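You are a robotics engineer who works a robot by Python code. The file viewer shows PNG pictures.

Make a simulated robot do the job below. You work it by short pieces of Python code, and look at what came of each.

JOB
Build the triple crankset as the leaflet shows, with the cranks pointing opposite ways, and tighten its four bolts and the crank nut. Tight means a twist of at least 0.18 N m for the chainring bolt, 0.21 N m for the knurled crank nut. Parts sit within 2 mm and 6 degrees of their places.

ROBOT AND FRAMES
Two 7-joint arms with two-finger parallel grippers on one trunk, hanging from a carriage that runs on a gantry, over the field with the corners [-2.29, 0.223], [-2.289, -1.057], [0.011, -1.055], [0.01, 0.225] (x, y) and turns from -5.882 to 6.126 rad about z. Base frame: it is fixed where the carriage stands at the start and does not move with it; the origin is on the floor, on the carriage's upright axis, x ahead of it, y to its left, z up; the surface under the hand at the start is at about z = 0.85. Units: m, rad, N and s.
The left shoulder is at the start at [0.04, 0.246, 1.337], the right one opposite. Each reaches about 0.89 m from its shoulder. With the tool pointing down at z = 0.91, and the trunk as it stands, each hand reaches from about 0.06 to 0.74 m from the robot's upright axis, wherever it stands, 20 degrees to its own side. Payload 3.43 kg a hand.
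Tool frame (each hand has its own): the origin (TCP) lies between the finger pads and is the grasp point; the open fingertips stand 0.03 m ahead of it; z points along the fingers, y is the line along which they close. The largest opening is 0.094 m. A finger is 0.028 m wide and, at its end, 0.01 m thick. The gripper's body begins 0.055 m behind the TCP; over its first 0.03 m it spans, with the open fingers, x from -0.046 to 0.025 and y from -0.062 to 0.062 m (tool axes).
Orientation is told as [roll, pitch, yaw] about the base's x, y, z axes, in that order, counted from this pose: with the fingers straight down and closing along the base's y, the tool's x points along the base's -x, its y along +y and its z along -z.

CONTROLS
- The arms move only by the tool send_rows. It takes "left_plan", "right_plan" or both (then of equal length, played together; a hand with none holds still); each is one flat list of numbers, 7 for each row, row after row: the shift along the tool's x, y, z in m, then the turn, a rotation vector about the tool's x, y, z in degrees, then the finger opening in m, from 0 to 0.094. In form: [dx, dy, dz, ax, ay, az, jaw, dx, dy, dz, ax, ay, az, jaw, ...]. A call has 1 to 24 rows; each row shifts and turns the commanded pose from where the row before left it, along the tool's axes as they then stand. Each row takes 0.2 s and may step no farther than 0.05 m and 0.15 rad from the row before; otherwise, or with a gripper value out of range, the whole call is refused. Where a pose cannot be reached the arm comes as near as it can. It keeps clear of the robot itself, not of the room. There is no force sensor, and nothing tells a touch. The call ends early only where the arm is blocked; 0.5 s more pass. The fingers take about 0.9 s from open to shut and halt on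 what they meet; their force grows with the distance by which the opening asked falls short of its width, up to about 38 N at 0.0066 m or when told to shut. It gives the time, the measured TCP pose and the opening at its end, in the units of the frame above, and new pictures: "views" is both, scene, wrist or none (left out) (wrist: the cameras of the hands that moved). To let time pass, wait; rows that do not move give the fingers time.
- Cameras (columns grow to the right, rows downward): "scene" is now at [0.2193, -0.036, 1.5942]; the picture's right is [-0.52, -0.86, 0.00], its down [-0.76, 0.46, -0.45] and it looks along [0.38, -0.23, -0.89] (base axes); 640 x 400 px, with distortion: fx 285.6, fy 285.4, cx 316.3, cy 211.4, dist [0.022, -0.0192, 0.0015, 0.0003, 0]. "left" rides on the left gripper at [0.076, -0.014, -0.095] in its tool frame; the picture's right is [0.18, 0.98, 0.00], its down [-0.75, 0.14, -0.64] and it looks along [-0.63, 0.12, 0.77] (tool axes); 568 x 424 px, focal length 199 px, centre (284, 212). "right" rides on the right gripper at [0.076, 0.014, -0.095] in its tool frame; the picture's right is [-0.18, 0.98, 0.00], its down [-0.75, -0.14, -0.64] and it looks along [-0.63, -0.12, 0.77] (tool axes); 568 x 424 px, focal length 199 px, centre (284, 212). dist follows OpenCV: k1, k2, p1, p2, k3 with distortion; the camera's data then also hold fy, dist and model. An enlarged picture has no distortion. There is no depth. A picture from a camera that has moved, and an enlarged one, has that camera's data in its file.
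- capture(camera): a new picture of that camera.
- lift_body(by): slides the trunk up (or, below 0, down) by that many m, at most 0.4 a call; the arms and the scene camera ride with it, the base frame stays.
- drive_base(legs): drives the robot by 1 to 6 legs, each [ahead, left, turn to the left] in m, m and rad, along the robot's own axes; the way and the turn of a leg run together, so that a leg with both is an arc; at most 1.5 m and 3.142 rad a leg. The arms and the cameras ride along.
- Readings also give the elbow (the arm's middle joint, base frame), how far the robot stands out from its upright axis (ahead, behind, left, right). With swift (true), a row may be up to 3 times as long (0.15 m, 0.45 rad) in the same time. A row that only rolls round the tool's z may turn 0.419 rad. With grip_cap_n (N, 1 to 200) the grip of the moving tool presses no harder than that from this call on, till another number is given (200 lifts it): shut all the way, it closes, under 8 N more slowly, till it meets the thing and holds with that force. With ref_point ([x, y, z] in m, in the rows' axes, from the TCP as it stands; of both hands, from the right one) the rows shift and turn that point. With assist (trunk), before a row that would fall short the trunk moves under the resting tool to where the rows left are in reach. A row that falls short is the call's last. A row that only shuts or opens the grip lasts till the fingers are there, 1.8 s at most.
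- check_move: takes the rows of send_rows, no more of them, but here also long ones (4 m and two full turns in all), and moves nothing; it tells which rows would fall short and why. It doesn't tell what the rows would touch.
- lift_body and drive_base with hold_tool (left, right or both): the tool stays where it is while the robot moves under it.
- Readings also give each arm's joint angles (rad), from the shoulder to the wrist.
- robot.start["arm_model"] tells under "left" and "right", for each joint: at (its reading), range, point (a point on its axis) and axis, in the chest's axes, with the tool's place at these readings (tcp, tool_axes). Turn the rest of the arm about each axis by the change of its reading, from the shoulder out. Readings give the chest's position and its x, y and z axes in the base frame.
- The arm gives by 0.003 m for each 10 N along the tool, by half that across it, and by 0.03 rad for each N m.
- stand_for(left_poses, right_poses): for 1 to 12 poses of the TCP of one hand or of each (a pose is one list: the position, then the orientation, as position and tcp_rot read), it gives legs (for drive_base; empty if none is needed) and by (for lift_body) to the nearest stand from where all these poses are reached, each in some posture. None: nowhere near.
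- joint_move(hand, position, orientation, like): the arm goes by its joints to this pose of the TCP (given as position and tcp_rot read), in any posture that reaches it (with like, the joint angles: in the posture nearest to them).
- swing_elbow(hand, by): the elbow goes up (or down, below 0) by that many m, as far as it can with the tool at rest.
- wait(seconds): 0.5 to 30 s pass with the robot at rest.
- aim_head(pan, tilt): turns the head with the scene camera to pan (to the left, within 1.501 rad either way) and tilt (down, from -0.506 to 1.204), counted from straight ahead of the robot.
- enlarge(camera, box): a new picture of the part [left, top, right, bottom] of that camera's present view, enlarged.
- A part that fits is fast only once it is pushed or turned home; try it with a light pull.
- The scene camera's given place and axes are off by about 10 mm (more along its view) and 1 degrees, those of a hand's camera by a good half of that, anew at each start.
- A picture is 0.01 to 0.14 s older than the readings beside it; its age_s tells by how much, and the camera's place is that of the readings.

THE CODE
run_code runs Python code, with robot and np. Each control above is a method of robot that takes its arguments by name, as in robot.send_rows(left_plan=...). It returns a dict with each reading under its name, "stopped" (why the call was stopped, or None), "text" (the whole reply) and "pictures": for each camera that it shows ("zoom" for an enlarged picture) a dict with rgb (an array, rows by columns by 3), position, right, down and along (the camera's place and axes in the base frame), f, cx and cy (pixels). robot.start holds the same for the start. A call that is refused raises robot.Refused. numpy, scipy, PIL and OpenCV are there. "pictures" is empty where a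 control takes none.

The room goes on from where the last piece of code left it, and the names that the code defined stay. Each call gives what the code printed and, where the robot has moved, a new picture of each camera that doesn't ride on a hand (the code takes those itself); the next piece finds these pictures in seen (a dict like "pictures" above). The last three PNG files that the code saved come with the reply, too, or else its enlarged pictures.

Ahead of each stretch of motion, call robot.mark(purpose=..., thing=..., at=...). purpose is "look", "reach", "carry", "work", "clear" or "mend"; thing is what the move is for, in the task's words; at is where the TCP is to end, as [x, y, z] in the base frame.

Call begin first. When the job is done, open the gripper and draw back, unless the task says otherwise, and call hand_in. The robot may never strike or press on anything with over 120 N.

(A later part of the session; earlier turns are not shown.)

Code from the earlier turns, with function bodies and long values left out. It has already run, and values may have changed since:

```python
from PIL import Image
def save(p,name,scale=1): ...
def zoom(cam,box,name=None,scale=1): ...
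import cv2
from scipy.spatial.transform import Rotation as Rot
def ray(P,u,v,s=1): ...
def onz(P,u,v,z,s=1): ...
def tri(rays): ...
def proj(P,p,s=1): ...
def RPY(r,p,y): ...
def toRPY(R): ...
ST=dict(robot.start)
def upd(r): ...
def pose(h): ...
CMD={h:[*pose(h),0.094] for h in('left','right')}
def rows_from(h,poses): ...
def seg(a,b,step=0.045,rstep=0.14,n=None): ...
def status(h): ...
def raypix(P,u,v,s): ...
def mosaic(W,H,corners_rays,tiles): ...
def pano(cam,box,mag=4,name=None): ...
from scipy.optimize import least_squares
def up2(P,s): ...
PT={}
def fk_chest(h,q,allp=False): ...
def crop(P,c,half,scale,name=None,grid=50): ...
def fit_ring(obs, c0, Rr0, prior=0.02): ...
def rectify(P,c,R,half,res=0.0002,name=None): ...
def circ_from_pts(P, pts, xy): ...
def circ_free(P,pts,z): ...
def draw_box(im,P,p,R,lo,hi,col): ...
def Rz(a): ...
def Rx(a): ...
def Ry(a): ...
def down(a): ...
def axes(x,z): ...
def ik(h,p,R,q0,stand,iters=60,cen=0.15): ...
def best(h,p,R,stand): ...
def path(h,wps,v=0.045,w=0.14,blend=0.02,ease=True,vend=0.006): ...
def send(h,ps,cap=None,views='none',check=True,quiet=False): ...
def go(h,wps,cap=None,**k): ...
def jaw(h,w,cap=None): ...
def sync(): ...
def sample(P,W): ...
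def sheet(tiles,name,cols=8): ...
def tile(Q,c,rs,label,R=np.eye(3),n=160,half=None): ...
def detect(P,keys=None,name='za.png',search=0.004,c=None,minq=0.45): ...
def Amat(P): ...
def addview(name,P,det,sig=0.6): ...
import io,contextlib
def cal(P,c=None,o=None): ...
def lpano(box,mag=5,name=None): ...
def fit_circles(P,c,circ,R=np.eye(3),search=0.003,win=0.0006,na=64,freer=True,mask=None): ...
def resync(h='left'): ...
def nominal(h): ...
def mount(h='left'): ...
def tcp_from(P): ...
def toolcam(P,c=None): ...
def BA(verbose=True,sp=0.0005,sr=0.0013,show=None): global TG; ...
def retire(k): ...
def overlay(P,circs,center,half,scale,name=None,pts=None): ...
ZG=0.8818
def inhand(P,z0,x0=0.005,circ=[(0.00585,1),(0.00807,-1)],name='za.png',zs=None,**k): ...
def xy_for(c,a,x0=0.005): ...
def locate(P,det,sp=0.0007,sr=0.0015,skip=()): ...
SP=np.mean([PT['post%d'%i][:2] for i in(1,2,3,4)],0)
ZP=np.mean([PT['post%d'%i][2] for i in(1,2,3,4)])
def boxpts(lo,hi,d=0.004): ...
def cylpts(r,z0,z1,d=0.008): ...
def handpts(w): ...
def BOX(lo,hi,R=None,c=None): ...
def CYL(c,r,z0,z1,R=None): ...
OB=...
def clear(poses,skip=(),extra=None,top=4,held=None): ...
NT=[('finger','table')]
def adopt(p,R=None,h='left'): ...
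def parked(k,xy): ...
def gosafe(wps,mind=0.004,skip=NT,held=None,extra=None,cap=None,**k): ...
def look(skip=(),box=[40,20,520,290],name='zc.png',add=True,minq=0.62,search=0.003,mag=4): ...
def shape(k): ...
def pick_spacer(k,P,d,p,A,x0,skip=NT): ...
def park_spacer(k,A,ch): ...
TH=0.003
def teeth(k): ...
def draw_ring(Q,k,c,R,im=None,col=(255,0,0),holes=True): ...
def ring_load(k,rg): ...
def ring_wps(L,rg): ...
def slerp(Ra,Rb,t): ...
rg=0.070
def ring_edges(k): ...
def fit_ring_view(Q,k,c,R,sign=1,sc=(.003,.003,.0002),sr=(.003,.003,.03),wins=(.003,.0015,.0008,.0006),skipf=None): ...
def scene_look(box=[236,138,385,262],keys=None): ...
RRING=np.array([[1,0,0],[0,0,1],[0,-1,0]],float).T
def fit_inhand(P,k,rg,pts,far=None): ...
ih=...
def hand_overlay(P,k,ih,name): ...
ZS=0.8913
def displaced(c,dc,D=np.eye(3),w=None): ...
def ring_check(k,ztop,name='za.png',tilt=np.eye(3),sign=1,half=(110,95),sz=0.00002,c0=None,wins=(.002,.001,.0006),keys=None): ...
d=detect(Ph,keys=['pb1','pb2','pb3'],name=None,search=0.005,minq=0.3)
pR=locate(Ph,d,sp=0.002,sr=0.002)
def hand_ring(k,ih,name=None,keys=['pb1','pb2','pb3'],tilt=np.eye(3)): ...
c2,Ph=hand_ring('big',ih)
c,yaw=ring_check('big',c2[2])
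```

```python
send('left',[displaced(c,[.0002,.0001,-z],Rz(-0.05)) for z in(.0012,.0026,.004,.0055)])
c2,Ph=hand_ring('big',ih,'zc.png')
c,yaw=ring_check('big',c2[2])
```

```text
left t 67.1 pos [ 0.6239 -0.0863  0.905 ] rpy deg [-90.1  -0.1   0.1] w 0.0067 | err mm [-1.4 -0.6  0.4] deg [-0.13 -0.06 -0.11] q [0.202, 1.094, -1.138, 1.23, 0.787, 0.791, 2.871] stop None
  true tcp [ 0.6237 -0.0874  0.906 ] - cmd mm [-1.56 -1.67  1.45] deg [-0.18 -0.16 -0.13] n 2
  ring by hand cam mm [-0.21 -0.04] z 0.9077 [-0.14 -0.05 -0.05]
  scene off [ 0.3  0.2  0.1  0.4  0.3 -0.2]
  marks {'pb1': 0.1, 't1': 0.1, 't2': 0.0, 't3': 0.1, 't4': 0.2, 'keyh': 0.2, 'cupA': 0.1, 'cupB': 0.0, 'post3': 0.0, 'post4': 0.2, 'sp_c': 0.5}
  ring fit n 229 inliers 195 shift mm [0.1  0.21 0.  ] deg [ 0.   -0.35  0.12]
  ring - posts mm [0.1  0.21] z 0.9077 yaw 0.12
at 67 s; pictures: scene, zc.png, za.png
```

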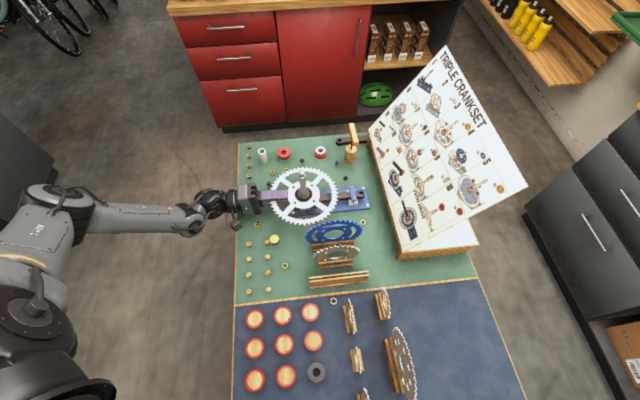

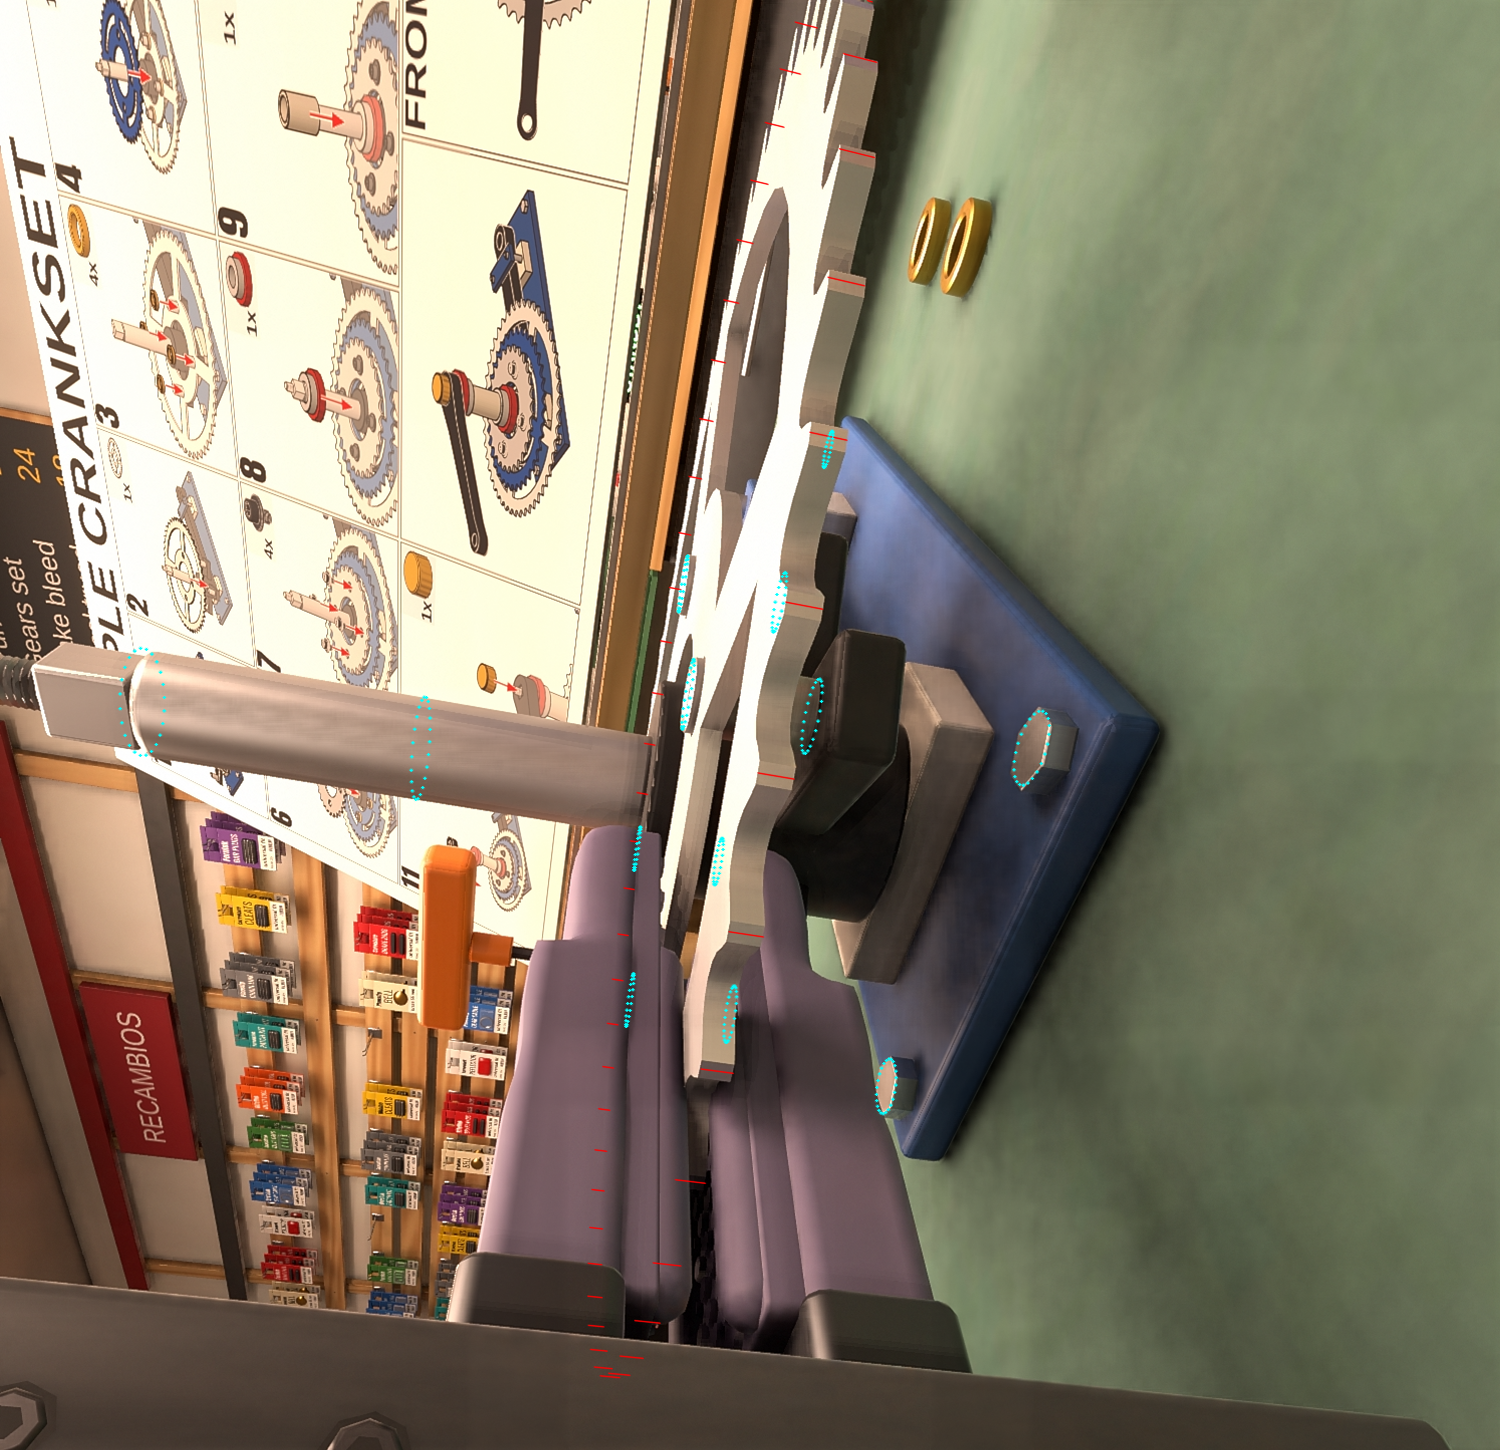

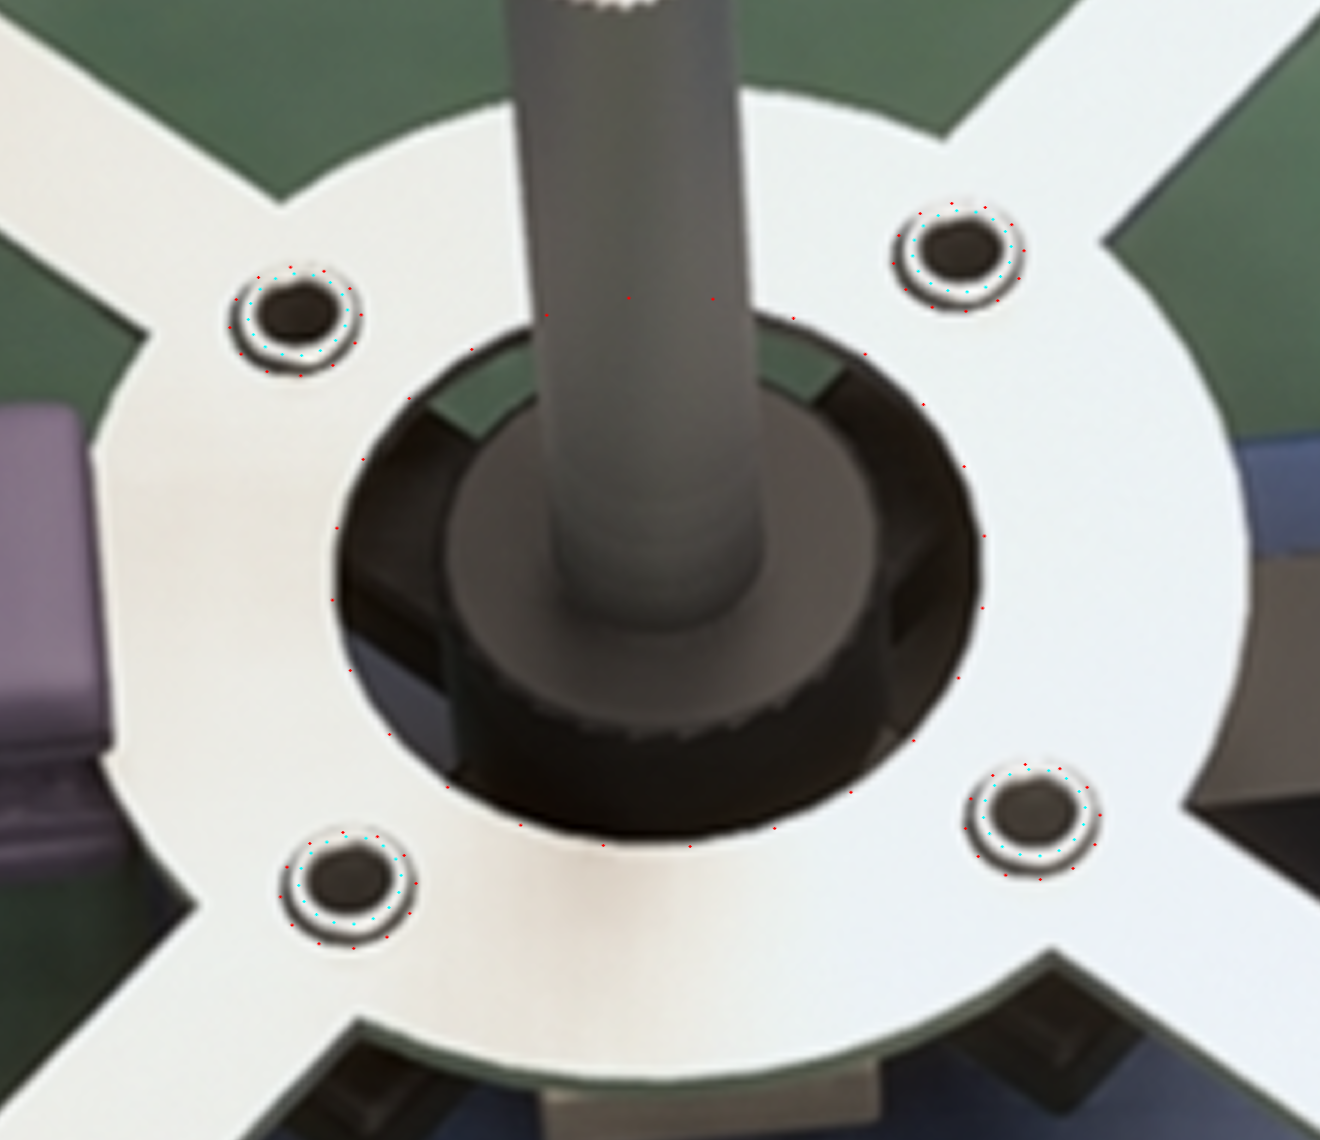

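```python
cm=c-[0,0,.0015]
send('left',[displaced(cm,[0,0,-.009*t],Rx(3*t)) for t in(.2,.45,.7,.9,1)])
robot.mark(purpose='clear',thing='big chainring',at=[float(SP[0]),-0.02,0.91])
p0,Rt,_=CMD['left']
send('left',[(p0,Rt,0.014),(p0,Rt,0.022),(p0,Rt,0.031)])
Ph=lpano([150,0,450,290],5,'zc.png')
c,yaw=ring_check('big',ZS+0.003)
```

```text
left t 68.4 pos [ 0.624  -0.0851  0.8994] rpy deg [-87.   -0.2  -0. ] w 0.0067 | err mm [-1.3  0.6 -0.1] deg [ 0.03 -0.16 -0.17] q [0.195, 1.124, -1.119, 1.271, 0.696, 0.761, 2.813] stop None
left t 70.6 pos [ 0.6233 -0.0848  0.9003] rpy deg [-87.   -0.2  -0. ] w 0.0307 | err mm [-2.   0.9  0.8] deg [ 0.03 -0.16 -0.17] q [0.192, 1.127, -1.119, 1.276, 0.698, 0.761, 2.813] stop None
  scene off [ 0.2  0.5  0.1 -0.   0.2 -0.2]
  marks {'pb3': 0.1, 'pb4': 0.3, 'spin': 0.2, 't1': 0.0, 't2': 0.0, 't3': 0.1, 't4': 0.2, 'keyh': 0.2, 'cupA': 0.2, 'cupB': 0.0, 'sp_c': 0.5}
  ring fit n 230 inliers 210 shift mm [0.07 0.35 0.  ] deg [-0.   -0.22  0.06]
  ring - posts mm [0.07 0.35] z 0.8943 yaw 0.06
at 71 s; pictures: scene, zc.png, za.png
```

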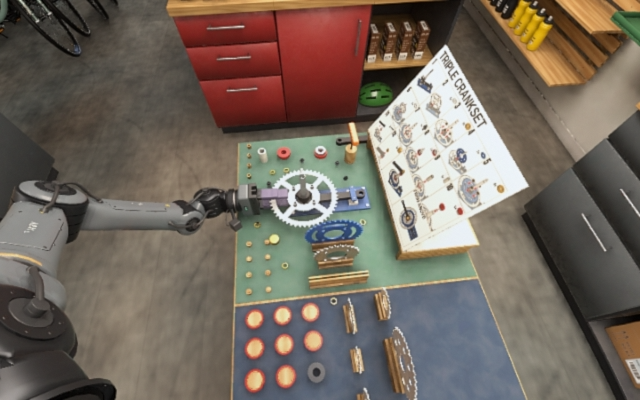

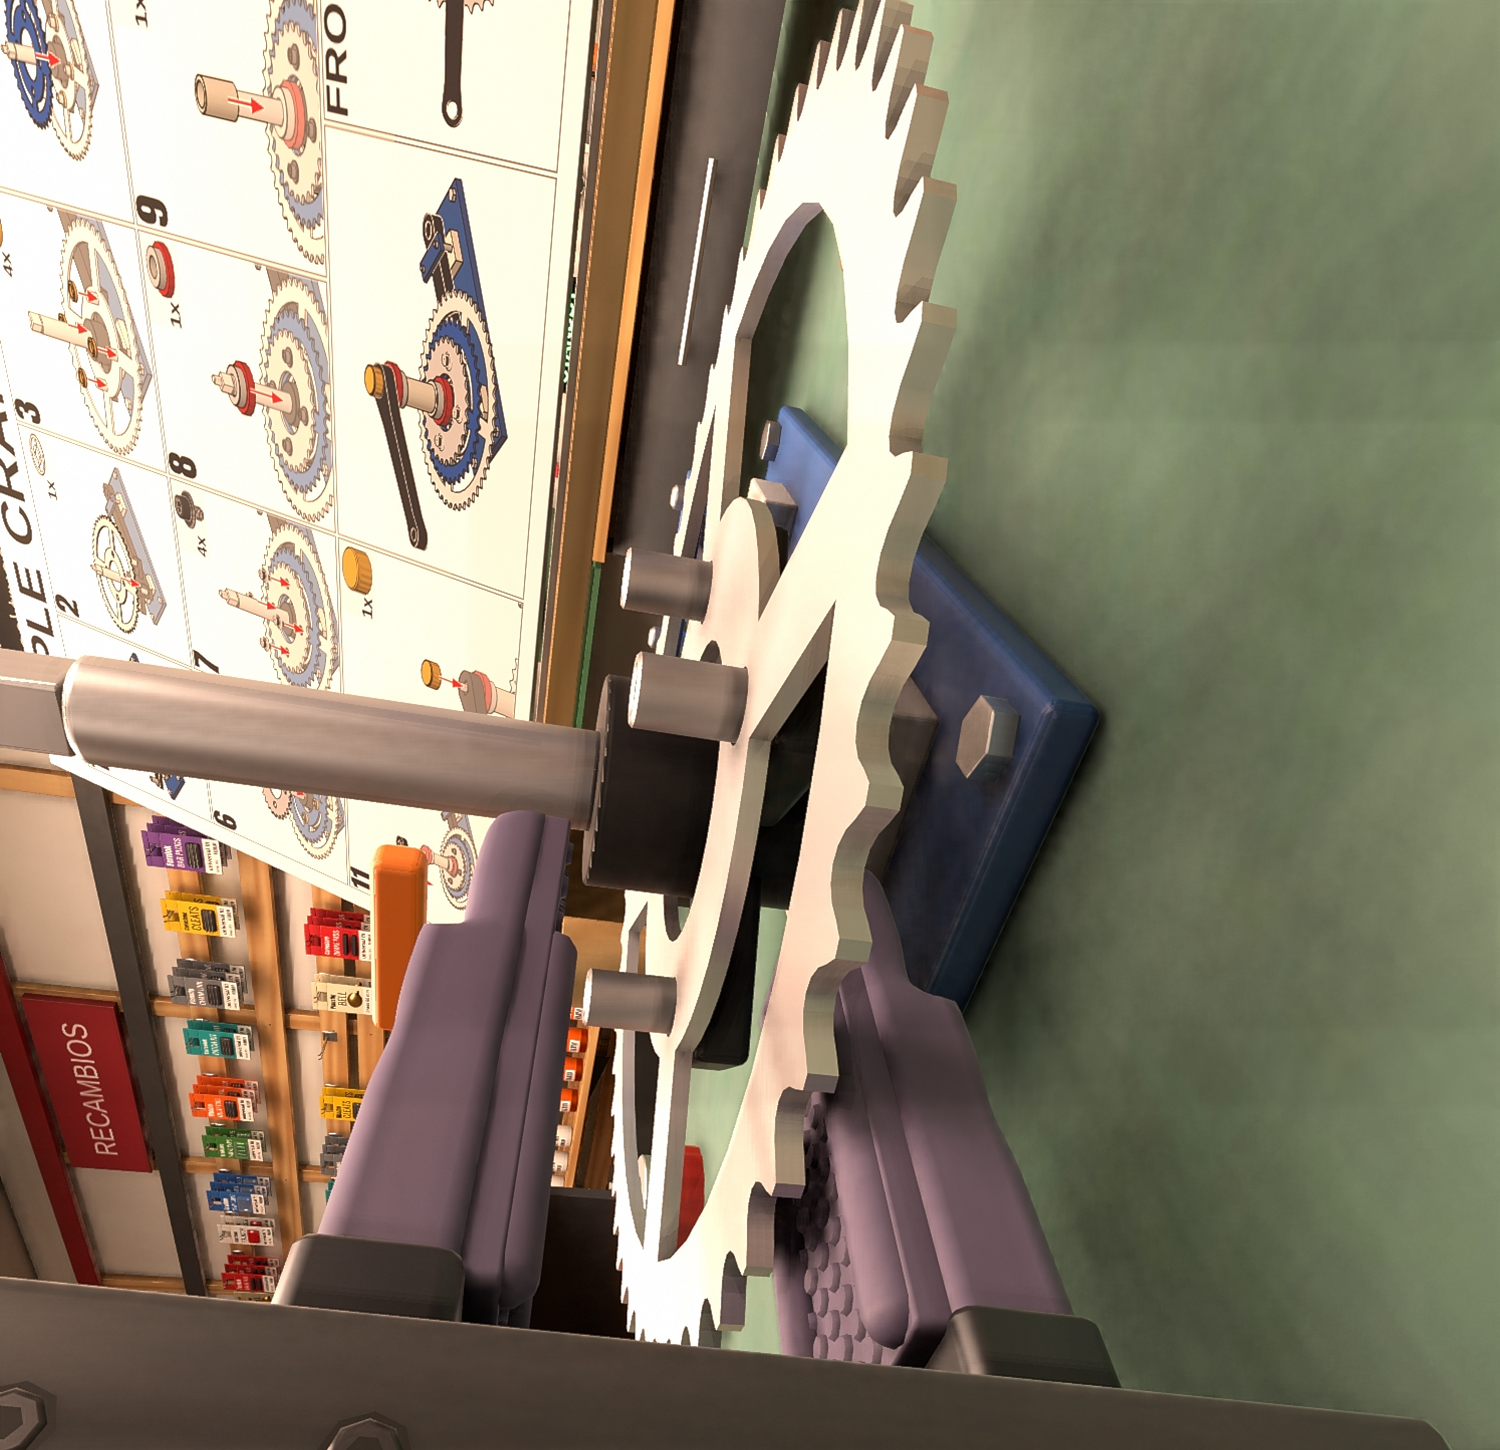

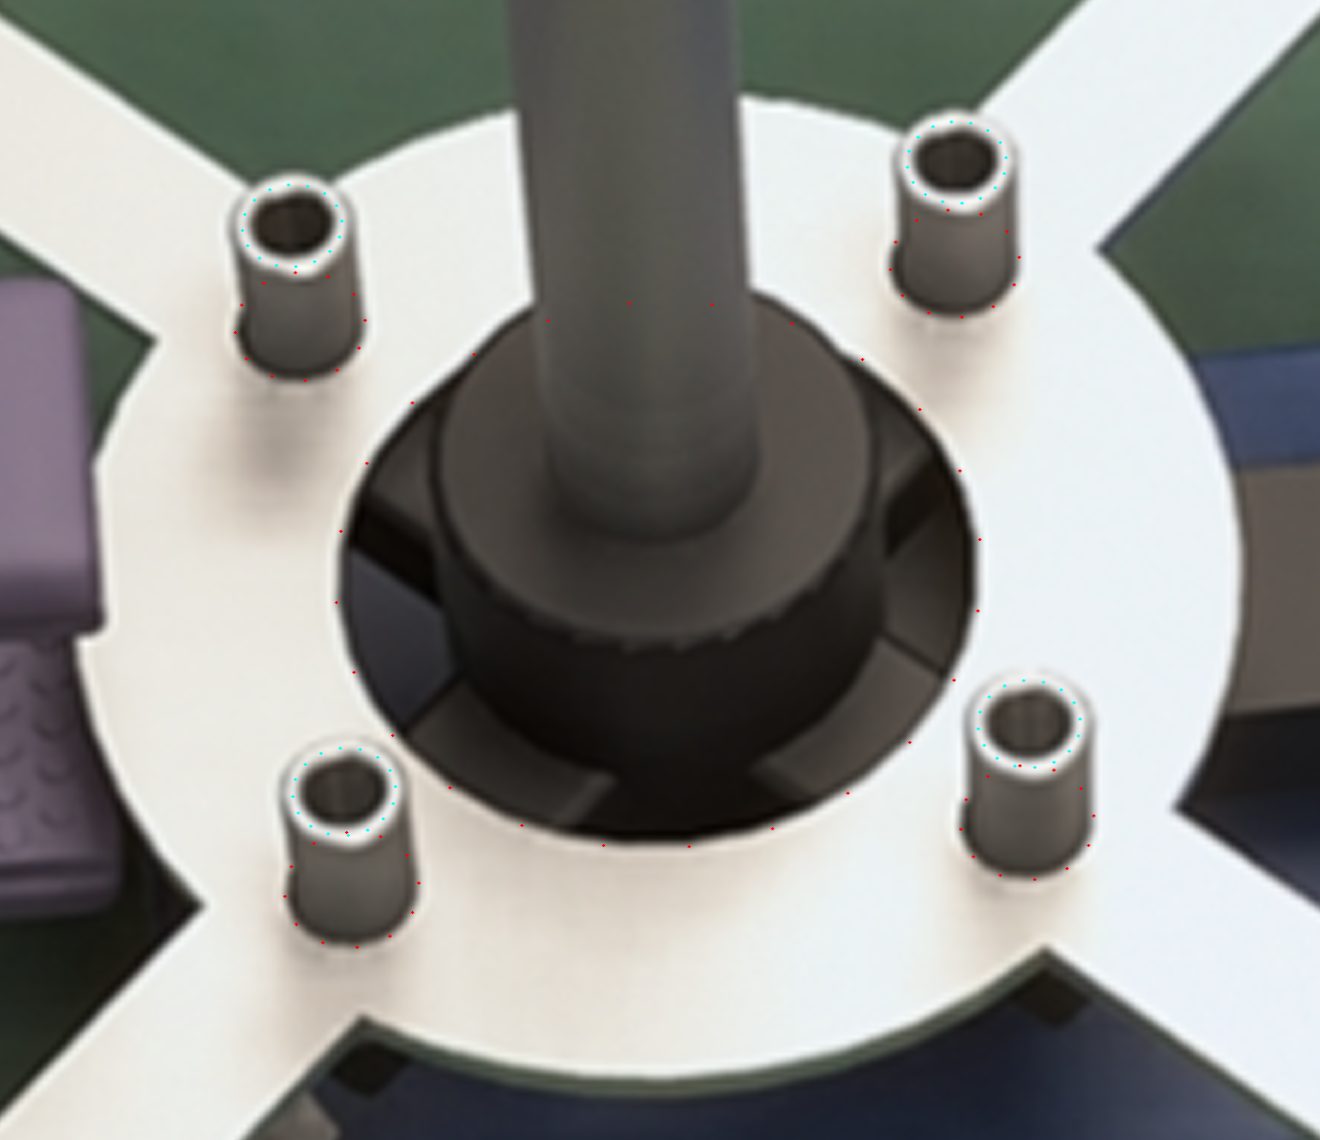

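```python
ZS=0.8915
OB['bigseat']=CYL(SP,.0991,ZS,ZS+TH)
X0=0.007;OFFR=21
AZ={i:(np.degrees(np.arctan2(*(SP-PT['post%d'%i][:2])[::-1]))+OFFR) for i in(1,2,3,4)};print(AZ)
for i in AZ: clear([(np.r_[xy_for(PT['post%d'%i],AZ[i],X0),ZS+TH+0.0315],down(AZ[i]),.025)],NT+[('finger','bigseat')])
for k,a in(('sp_d',115),('sp_e',110),('sp_h',25),('sp_c',-65),('sp_c',110),('sp_d',-65)):
    print(k,a);clear([(np.r_[xy_for(PT[k],a,X0),ZG],down(a),.027)],NT+[k])
p0,Rt,_=CMD['left'];A=112;k='sp_d';tg=xy_for(PT[k],A,X0)
pw=p0-0.068*Rt[:,2]
wps=[(pw,Rt,0.031),(pw+[0.015,0.012,0.035],slerp(Rt,down(A),0.2),0.03),([*tg,0.965],slerp(Rt,down(A),0.85),0.028),([*tg,0.94],down(A),0.027),([*tg,0.9],down(A),0.027)]
ps=path('left',wps,blend=0.015);print(len(ps));clear(ps,NT,top=6);print(robot.check_move(left_plan=rows_from('left',ps[1::2]))['text'])
```

```text
{1: np.float64(-113.88468643050925), 2: np.float64(-24.00322657652186), 3: np.float64(66.06142812024652), 4: np.float64(155.95761752452123)}
  clearance mm: finger/arm45 4.7@0, finger/post1 7.6@0, body/spindle 7.9@0, finger/hub 10.4@0
  clearance mm: finger/arm135 4.6@0, finger/post2 7.6@0, body/spindle 7.9@0, finger/hub 10.4@0
  clearance mm: finger/arm45 4.7@0, finger/post3 7.6@0, body/spindle 7.9@0, finger/hub 10.4@0
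  clearance mm: finger/arm135 4.6@0, finger/post4 7.6@0, body/spindle 7.9@0, finger/hub 10.4@0
sp_d 115
  clearance mm: finger/t4 12.2@0, finger/bolt1 29.6@0, finger/bigseat 42.9@0, bump/bigseat 48.7@0
sp_e 110
  clearance mm: finger/cupB 9.5@0, finger/bigseat 10.6@0, finger/sp_h 27.7@0, finger/bolt2 32.7@0
sp_h 25
  clearance mm: finger/sp_e 9.2@0, finger/bolt1 14.4@0, finger/cupB 26.3@0, finger/bigseat 37.8@0
sp_c -65
  clearance mm: finger/pA1 24.1@0, finger/nut 28.7@0, finger/pB1 30.3@0, cam/spindle 42.1@0
sp_c 110
  clearance mm: finger/nut 25.3@0, finger/pB1 30.1@0, finger/bigseat 32.2@0, finger/pA1 34.2@0
sp_d -65
  clearance mm: finger/t4 15.3@0, finger/bolt1 43.6@0, finger/bigseat 52.8@0, body/bigseat 54.4@0
19
  clearance mm: body/table 4.5@0, finger/bigseat 6.3@0, finger/sp_d 14.9@18, finger/t4 15.6@18, wrist/table 16.3@0, finger/plate 24.1@0
every row is in reach
at 71 s; pictures: scene
```

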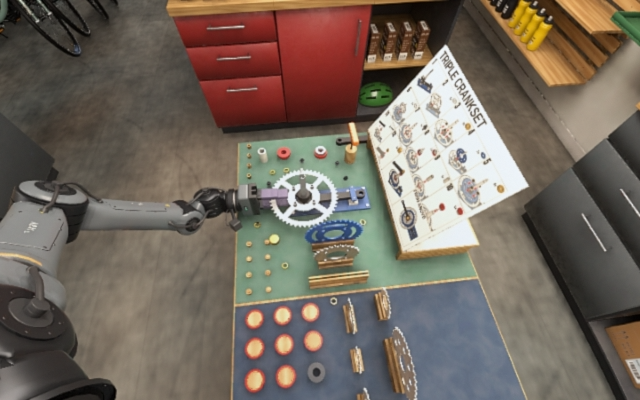

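```python
adopt(CMD['left'][0]+[-0.0014,-0.001,0.001])
ps=path('left',wps,blend=0.015)
send('left',ps[:4],quiet=True) if False else None
robot.mark(purpose='reach',thing='spacer',at=[*tg.tolist(),ZG])
send('left',ps)
MOVED=['sp_a','sp_b','sp_e','sp_h','sleeve']
P,d,p,R=look(box=[20,0,500,290],skip=MOVED,search=0.004)
```

```text
left t 75.0 pos [ 0.6983 -0.005   0.8993] rpy deg [ -0.1   0.1 -68.1] w 0.0271 | err mm [ 1.  -1.6 -0.7] deg [ 0.01  0.13 -0.07] q [0.958, 1.145, -1.222, 1.276, -1.292, -0.164, 1.314] stop None
sp_c [-0.7 -0.2] [5.86 8.04] q0.98 | sp_d [-0.2  0.1] [5.82 8.02] q0.80 | t1 [-0.9  0.3] [3.2  6.14] q0.77 | t2 [-0.9  0.3] [3.27 6.03] q0.86 | t3 [-0.7  0.3] [3.31 6.  ] q0.93 | t4 [-0.5  0.2] [3.33 5.99] q0.77 | sp_b [-2.   0.2] [5.83 8.04] q0.62 | 
  true tcp [ 0.6971 -0.0048  0.9001] - cmd mm [-0.16 -1.41  0.12] deg [-0.08 -0.   -0.11] n 6
at 75 s; pictures: scene, zc.png, za.png
```

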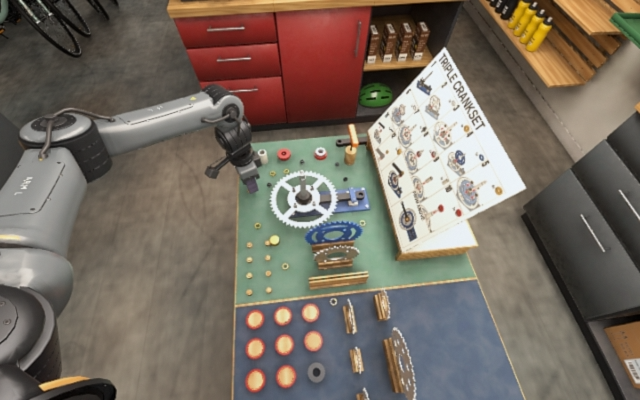

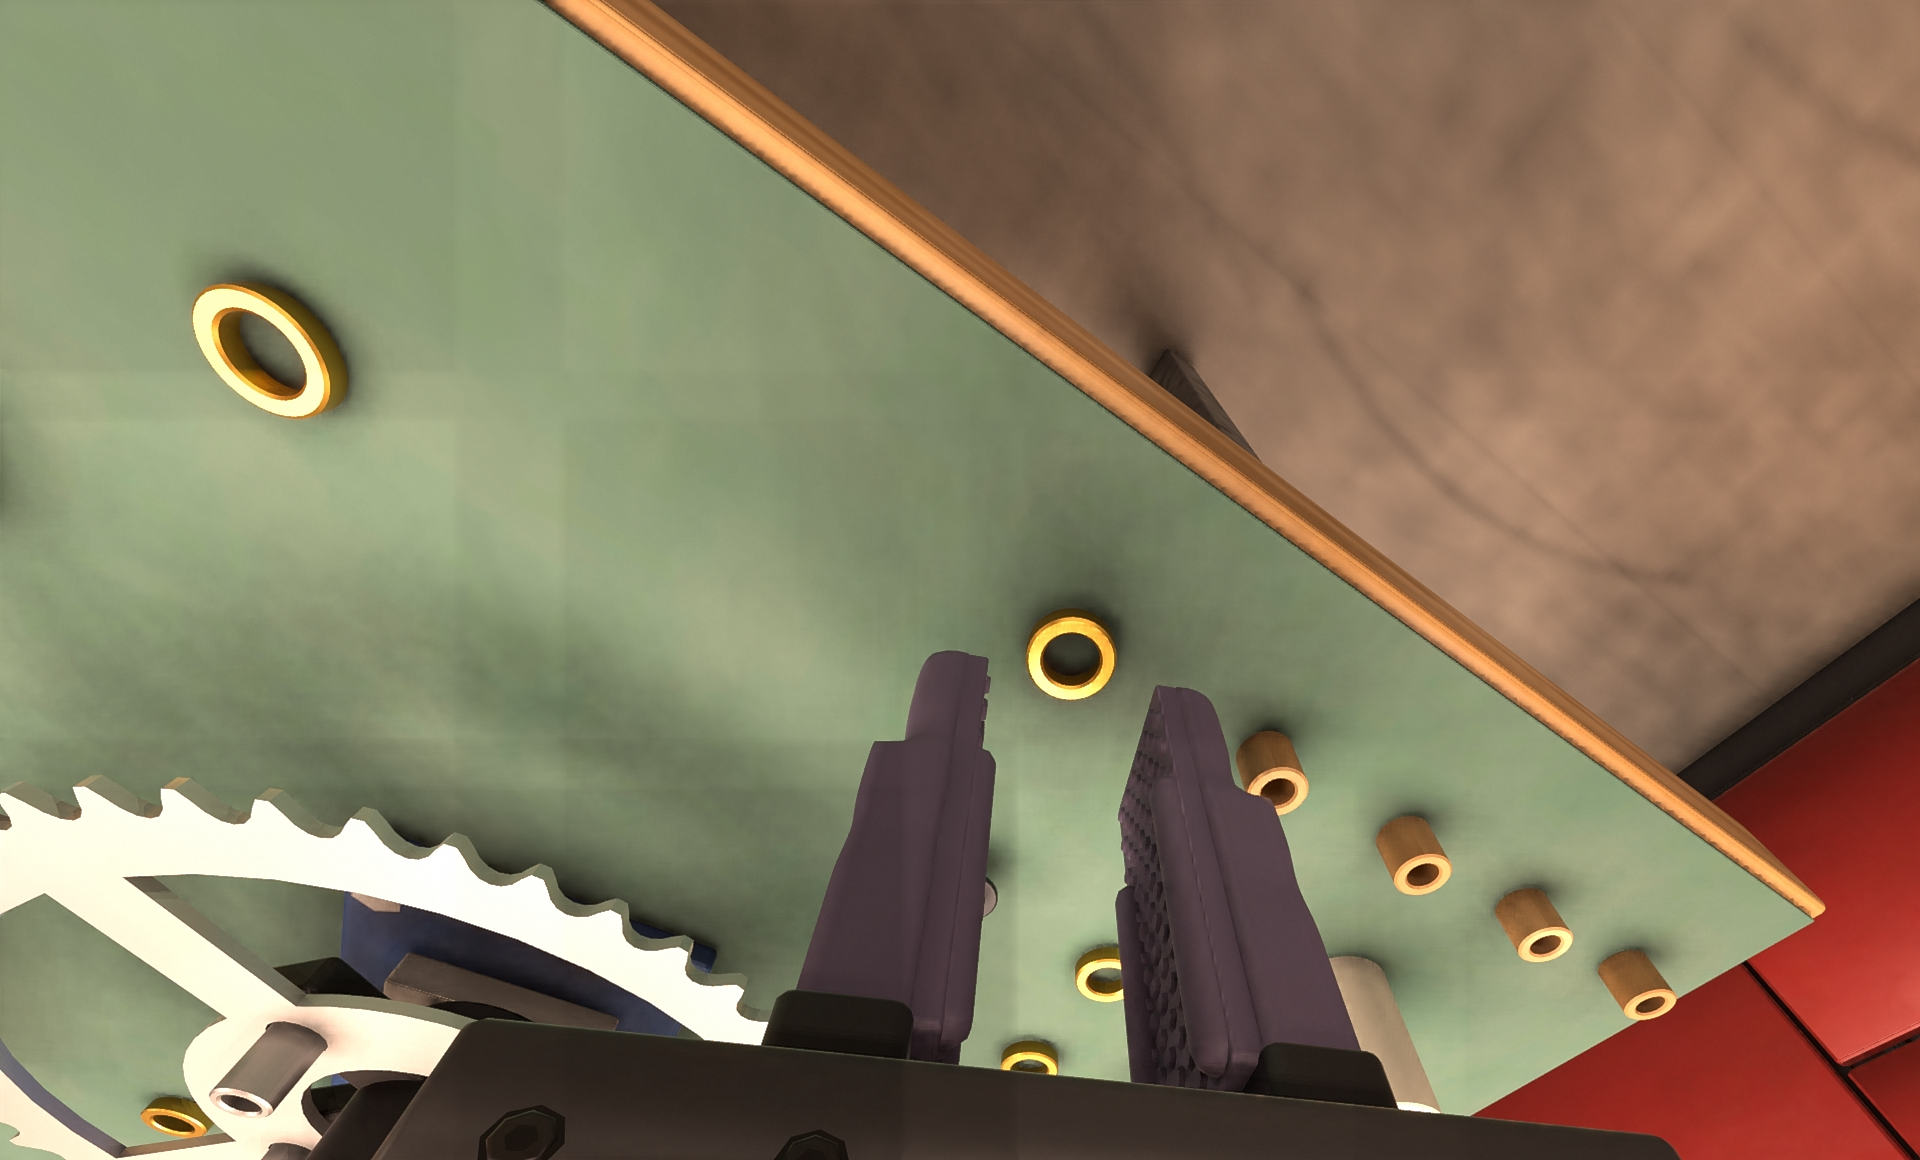

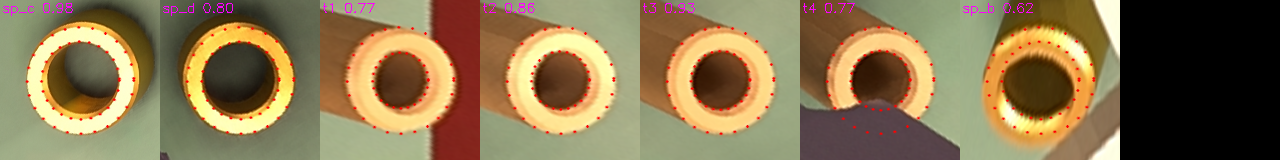

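```python
HS=0.0045;SPC=[(0.00583,1),(0.00805,-1)]
def held_spacer(x0=X0,z0=0.026,name=None):
    G=lpano([232,130,326,200],6);Q=toolcam(G);c=np.array([x0,0,z0]);o=Q['position']
    for it in range(2):
        c,rs,e,q=fit_circles(Q,c,SPC,search=0.003 if it==0 else 0);c=o+(c-o)*sum(r for r,s in SPC)/rs.sum()
    print('  held',c,'q %.2f'%q,(rs*1000).round(2))
    if name: Image.fromarray(tile(Q,c,[r for r,s in SPC],'',n=400,half=0.018)).save(name)
    return c
def take_spacer(k,P,d,p,A):
    adopt(p);s=onz(cal(P),*d[k],PT[k][2]);tg=xy_for(s,A,X0)
    gosafe([([*tg,ZG-0.0002],down(A),CMD['left'][2])],vend=0.004,skip=NT+[k],mind=0.002)
    assert pose('left')[0][2]<ZG+0.0035
    jaw('left',0.0,cap=13)
    assert 0.014<ST['left_width']<0.018
    retire(k);OB.pop(k);return held_spacer()
def over_post(i,ch,via,gap=0.004):
    A=AZ[i];R=down(A);t=np.r_[PT['post%d'%i][:2],ZP+gap+HS]-R@ch;p0,R0,_=CMD['left']
    robot.mark(purpose='carry',thing='spacer',at=t.tolist())
    wps=[(np.r_[p0[:2],0.925],R0,0)]+via+[(np.r_[t[:2],0.975],R,0),(t,R,0)]
    gosafe(wps,held=.017,blend=0.018,vend=0.004,skip=NT+[('finger','post%d'%i)])
POSTK=['post1','post2','post3','post4']
def post_look(i,ch,name='zc.png',extra=[]):
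    P=lpano([130,0,430,215],5,name)
    d=detect(P,keys=[k for k in POSTK if k!='post%d'%i]+extra,name='za.png',search=0.003,minq=0.5)
    p,R=locate(P,d,sp=0.0012,sr=0.002)
    cw=p+R@ch;e=cw[:2]-PT['post%d'%i][:2];print('  spacer - post mm',(e*1000).round(2),'gap',round((cw[2]-HS-ZP)*1000,2))
    overlay(cal(P),[(PT['post%d'%i],.00353,(255,0,0)),(PT['post%d'%i],.00458,(255,0,0)),(cw,.00583,(0,255,255)),(cw,.00805,(0,255,255))],PT['post%d'%i],130,3,'zb.png')
    return P,p,R,cw
ch=take_spacer('sp_d',P,d,p,A)
over_post(4,ch,[([0.69,-0.06,0.965],down(125),0),([0.678,-0.165,0.978],down(150),0)])
ch=held_spacer();P,p,R,cw=post_look(4,ch)
```

```text
clearance mm: finger/t4 12.5@5, finger/bolt1 29.5@0, finger/bigseat 42.3@0, bump/bigseat 47.8@5
left t 75.9 pos [ 0.6978 -0.0021  0.8806] rpy deg [ -0.1   0.1 -68.1] w 0.0271 | err mm [ 0.3  1.3 -1. ] deg [ 0.01  0.13 -0.07] q [0.93, 1.124, -1.23, 1.236, -1.25, -0.164, 1.288] stop None
left t 77.5 pos [ 0.6978 -0.0022  0.8805] rpy deg [ -0.1   0.1 -68.1] w 0.0159 | err mm [ 0.3  1.2 -1.1] deg [ 0.01  0.13 -0.07] q [0.93, 1.124, -1.23, 1.236, -1.248, -0.164, 1.288] stop None
  held [ 0.0067 -0.0002  0.0248] q 0.88 [5.86 8.02]
  clearance mm: body/spindle 7.6@18, finger/hub 10.2@21, body/thread 11.0@11, finger/spindle 17.6@17
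left t 80.1 pos [ 0.6559 -0.1885  0.9418] rpy deg [ -0.1  -0.3 -24.3] w 0.0159 | err mm [-0.8  1.  -0.5] deg [-0.17 -0.24 -0.25] q [1.471, 0.75, -1.826, 1.166, -1.243, 0.054, 2.45] stop None
  held [ 0.0066 -0.0002  0.025 ] q 0.85 [5.86 8.02]
post1 [-1.3 -1.8] [3.25 4.77] q0.70 | post2 [-0.4 -1.5] [3.58 4.5 ] q0.81 | post3 [-0.4 -1. ] [3.57 4.52] q1.00 | 
  true tcp [ 0.6554 -0.188   0.9422] - cmd mm [-1.26  1.53 -0.09] deg [-0.08 -0.14 -0.25] n 3
  spacer - post mm [-1.11  1.52] gap 3.74
at 80 s; pictures: scene, zc.png, za.png, zb.png
```

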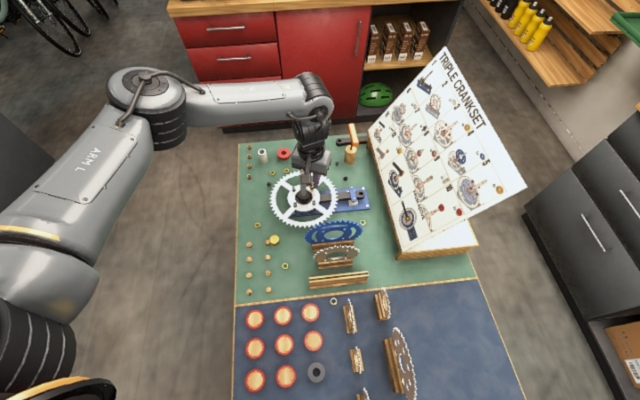

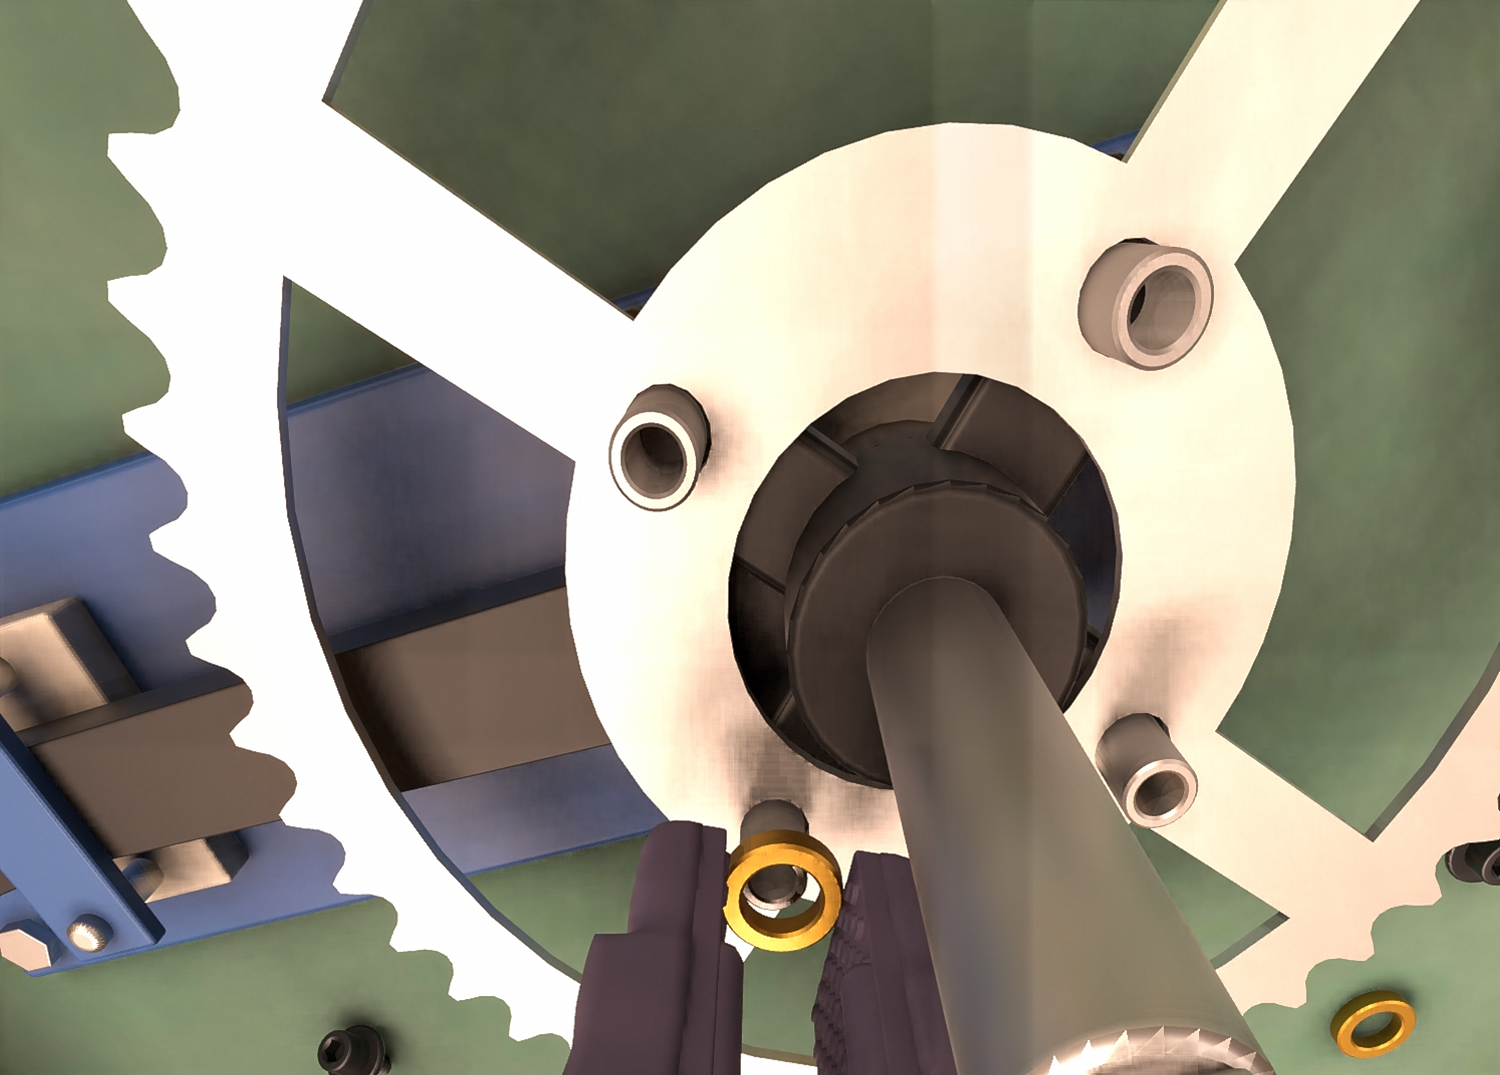

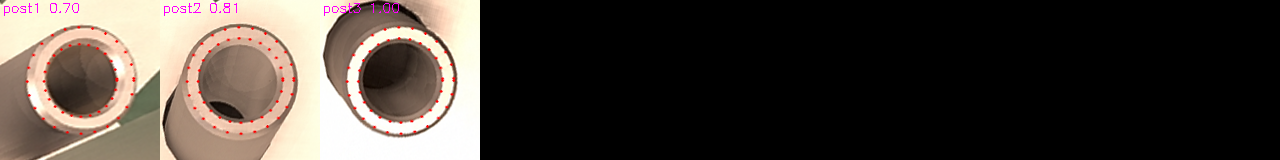

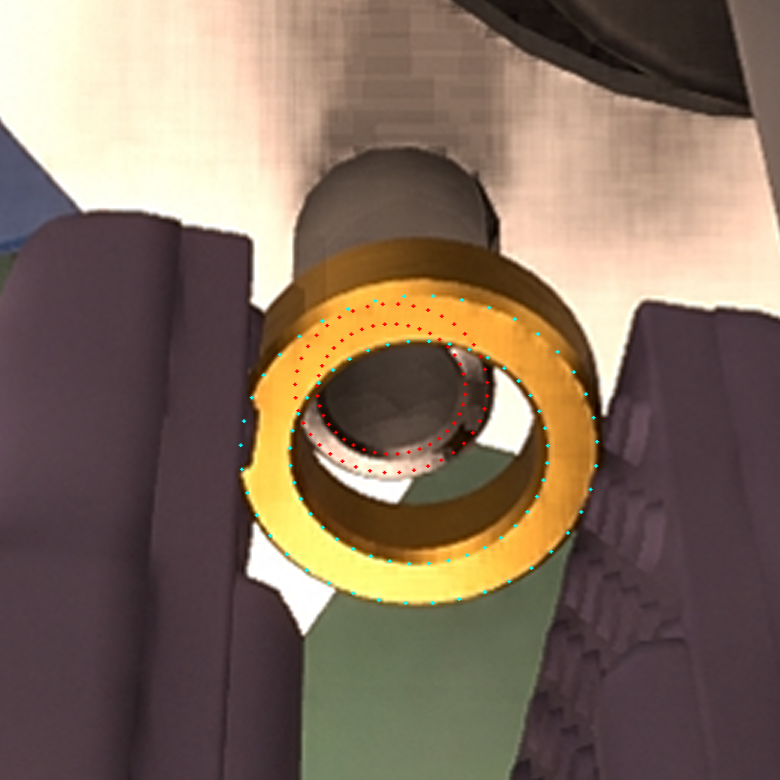

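```python
def shift(d,w=None,D=None):
    p,R,j=CMD['left'];return (p+np.array(d,float),R,j if w is None else w)
def seat_spacer(i,ch,cw,zseat):
    post=PT['post%d'%i]
    for it in range(3):
        e=post[:2]-cw[:2];gap=cw[2]-HS-ZP
        if np.linalg.norm(e)<0.0004 and gap<0.003: break
        dz=min(0,0.001-gap)
        send('left',[shift([*e,dz*0.4]),shift([*e,dz])],quiet=True)
        P,p,R,cw=post_look(i,ch,name=None)
    e=post[:2]-cw[:2];assert np.linalg.norm(e)<0.0006
    dz=(zseat+max(0.0008,0.0305-(ch[2]+HS))+HS)-cw[2]
    n=max(3,int(np.ceil(-dz/0.004))+1);ts=np.r_[0.0012/-dz,np.linspace(0,1,n)[1:]*(1-0.0012/-dz)+0.0012/-dz]
    send('left',[shift([*e,dz*t]) for t in ts])
    ch2=held_spacer();P,p,R,cw=post_look(i,ch2,name=None)
    assert cw[2]-HS<zseat+0.003,'not down'
    robot.mark(purpose='clear',thing='spacer',at=[*CMD['left'][0][:2].tolist(),0.975])
    jaw('left',0.026);adopt(p)
    P=lpano([232,120,326,200],6,'zc.png')
seat_spacer(4,ch,cw,ZS+TH)
```

```text
post1 [0.2 0.7] [3.31 4.77] q0.70 | post2 [0.3 0.8] [3.63 4.57] q0.79 | post3 [0.4 0.5] [3.62 4.58] q1.00 | 
  true tcp [ 0.6565 -0.1887  0.9395] - cmd mm [-1.33  2.34 -0.12] deg [-0.   -0.19 -0.25] n 3
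  spacer - post mm [-0.05  0.84] gap 0.97
post1 [-0.  -0.8] [3.27 4.77] q0.68 | post2 [ 0.4 -0.6] [3.6  4.54] q0.78 | post3 [ 0.4 -0.4] [3.6  4.55] q1.00 | 
  true tcp [ 0.6563 -0.1899  0.9396] - cmd mm [-1.56  1.98 -0.02] deg [-0.07 -0.18 -0.29] n 3
  spacer - post mm [-0.23 -0.38] gap 1.07
post1 [-0.  -0.8] [3.28 4.77] q0.67 | post2 [ 0.5 -0.5] [3.59 4.54] q0.76 | post3 [ 0.4 -0.4] [3.6  4.55] q1.00 | 
  true tcp [ 0.6563 -0.1897  0.9395] - cmd mm [-1.82  1.76 -0.02] deg [-0.06 -0.18 -0.29] n 3
  spacer - post mm [-0.26 -0.22] gap 1.0
left t 83.2 pos [ 0.6571 -0.1879  0.9226] rpy deg [ -0.1  -0.3 -24.3] w 0.0159 | err mm [-1.2  3.4 -2.4] deg [-0.17 -0.24 -0.25] q [1.436, 0.73, -1.827, 1.122, -1.213, 0.054, 2.431] stop None
  held [ 0.0066 -0.0002  0.025 ] q 0.52 [5.87 8.01]
post1 [ 0.1 -1.6] [3.25 4.79] q0.66 | post2 [ 0.8 -1.3] [3.57 4.53] q0.77 | post3 [ 0.8 -1. ] [3.59 4.53] q1.00 | 
  true tcp [ 0.657  -0.189   0.9245] - cmd mm [-1.31  2.21 -0.55] deg [-0.08 -0.19 -0.26] n 3
  spacer - post mm [0.53 0.42] gap -14.03
left t 84.0 pos [ 0.6571 -0.1879  0.9226] rpy deg [ -0.1  -0.3 -24.3] w 0.026 | err mm [-1.2  3.4 -2.4] deg [-0.17 -0.24 -0.25] q [1.436, 0.73, -1.827, 1.122, -1.213, 0.054, 2.431] stop None
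at 84 s; pictures: scene, za.png, zb.png, zc.png
```

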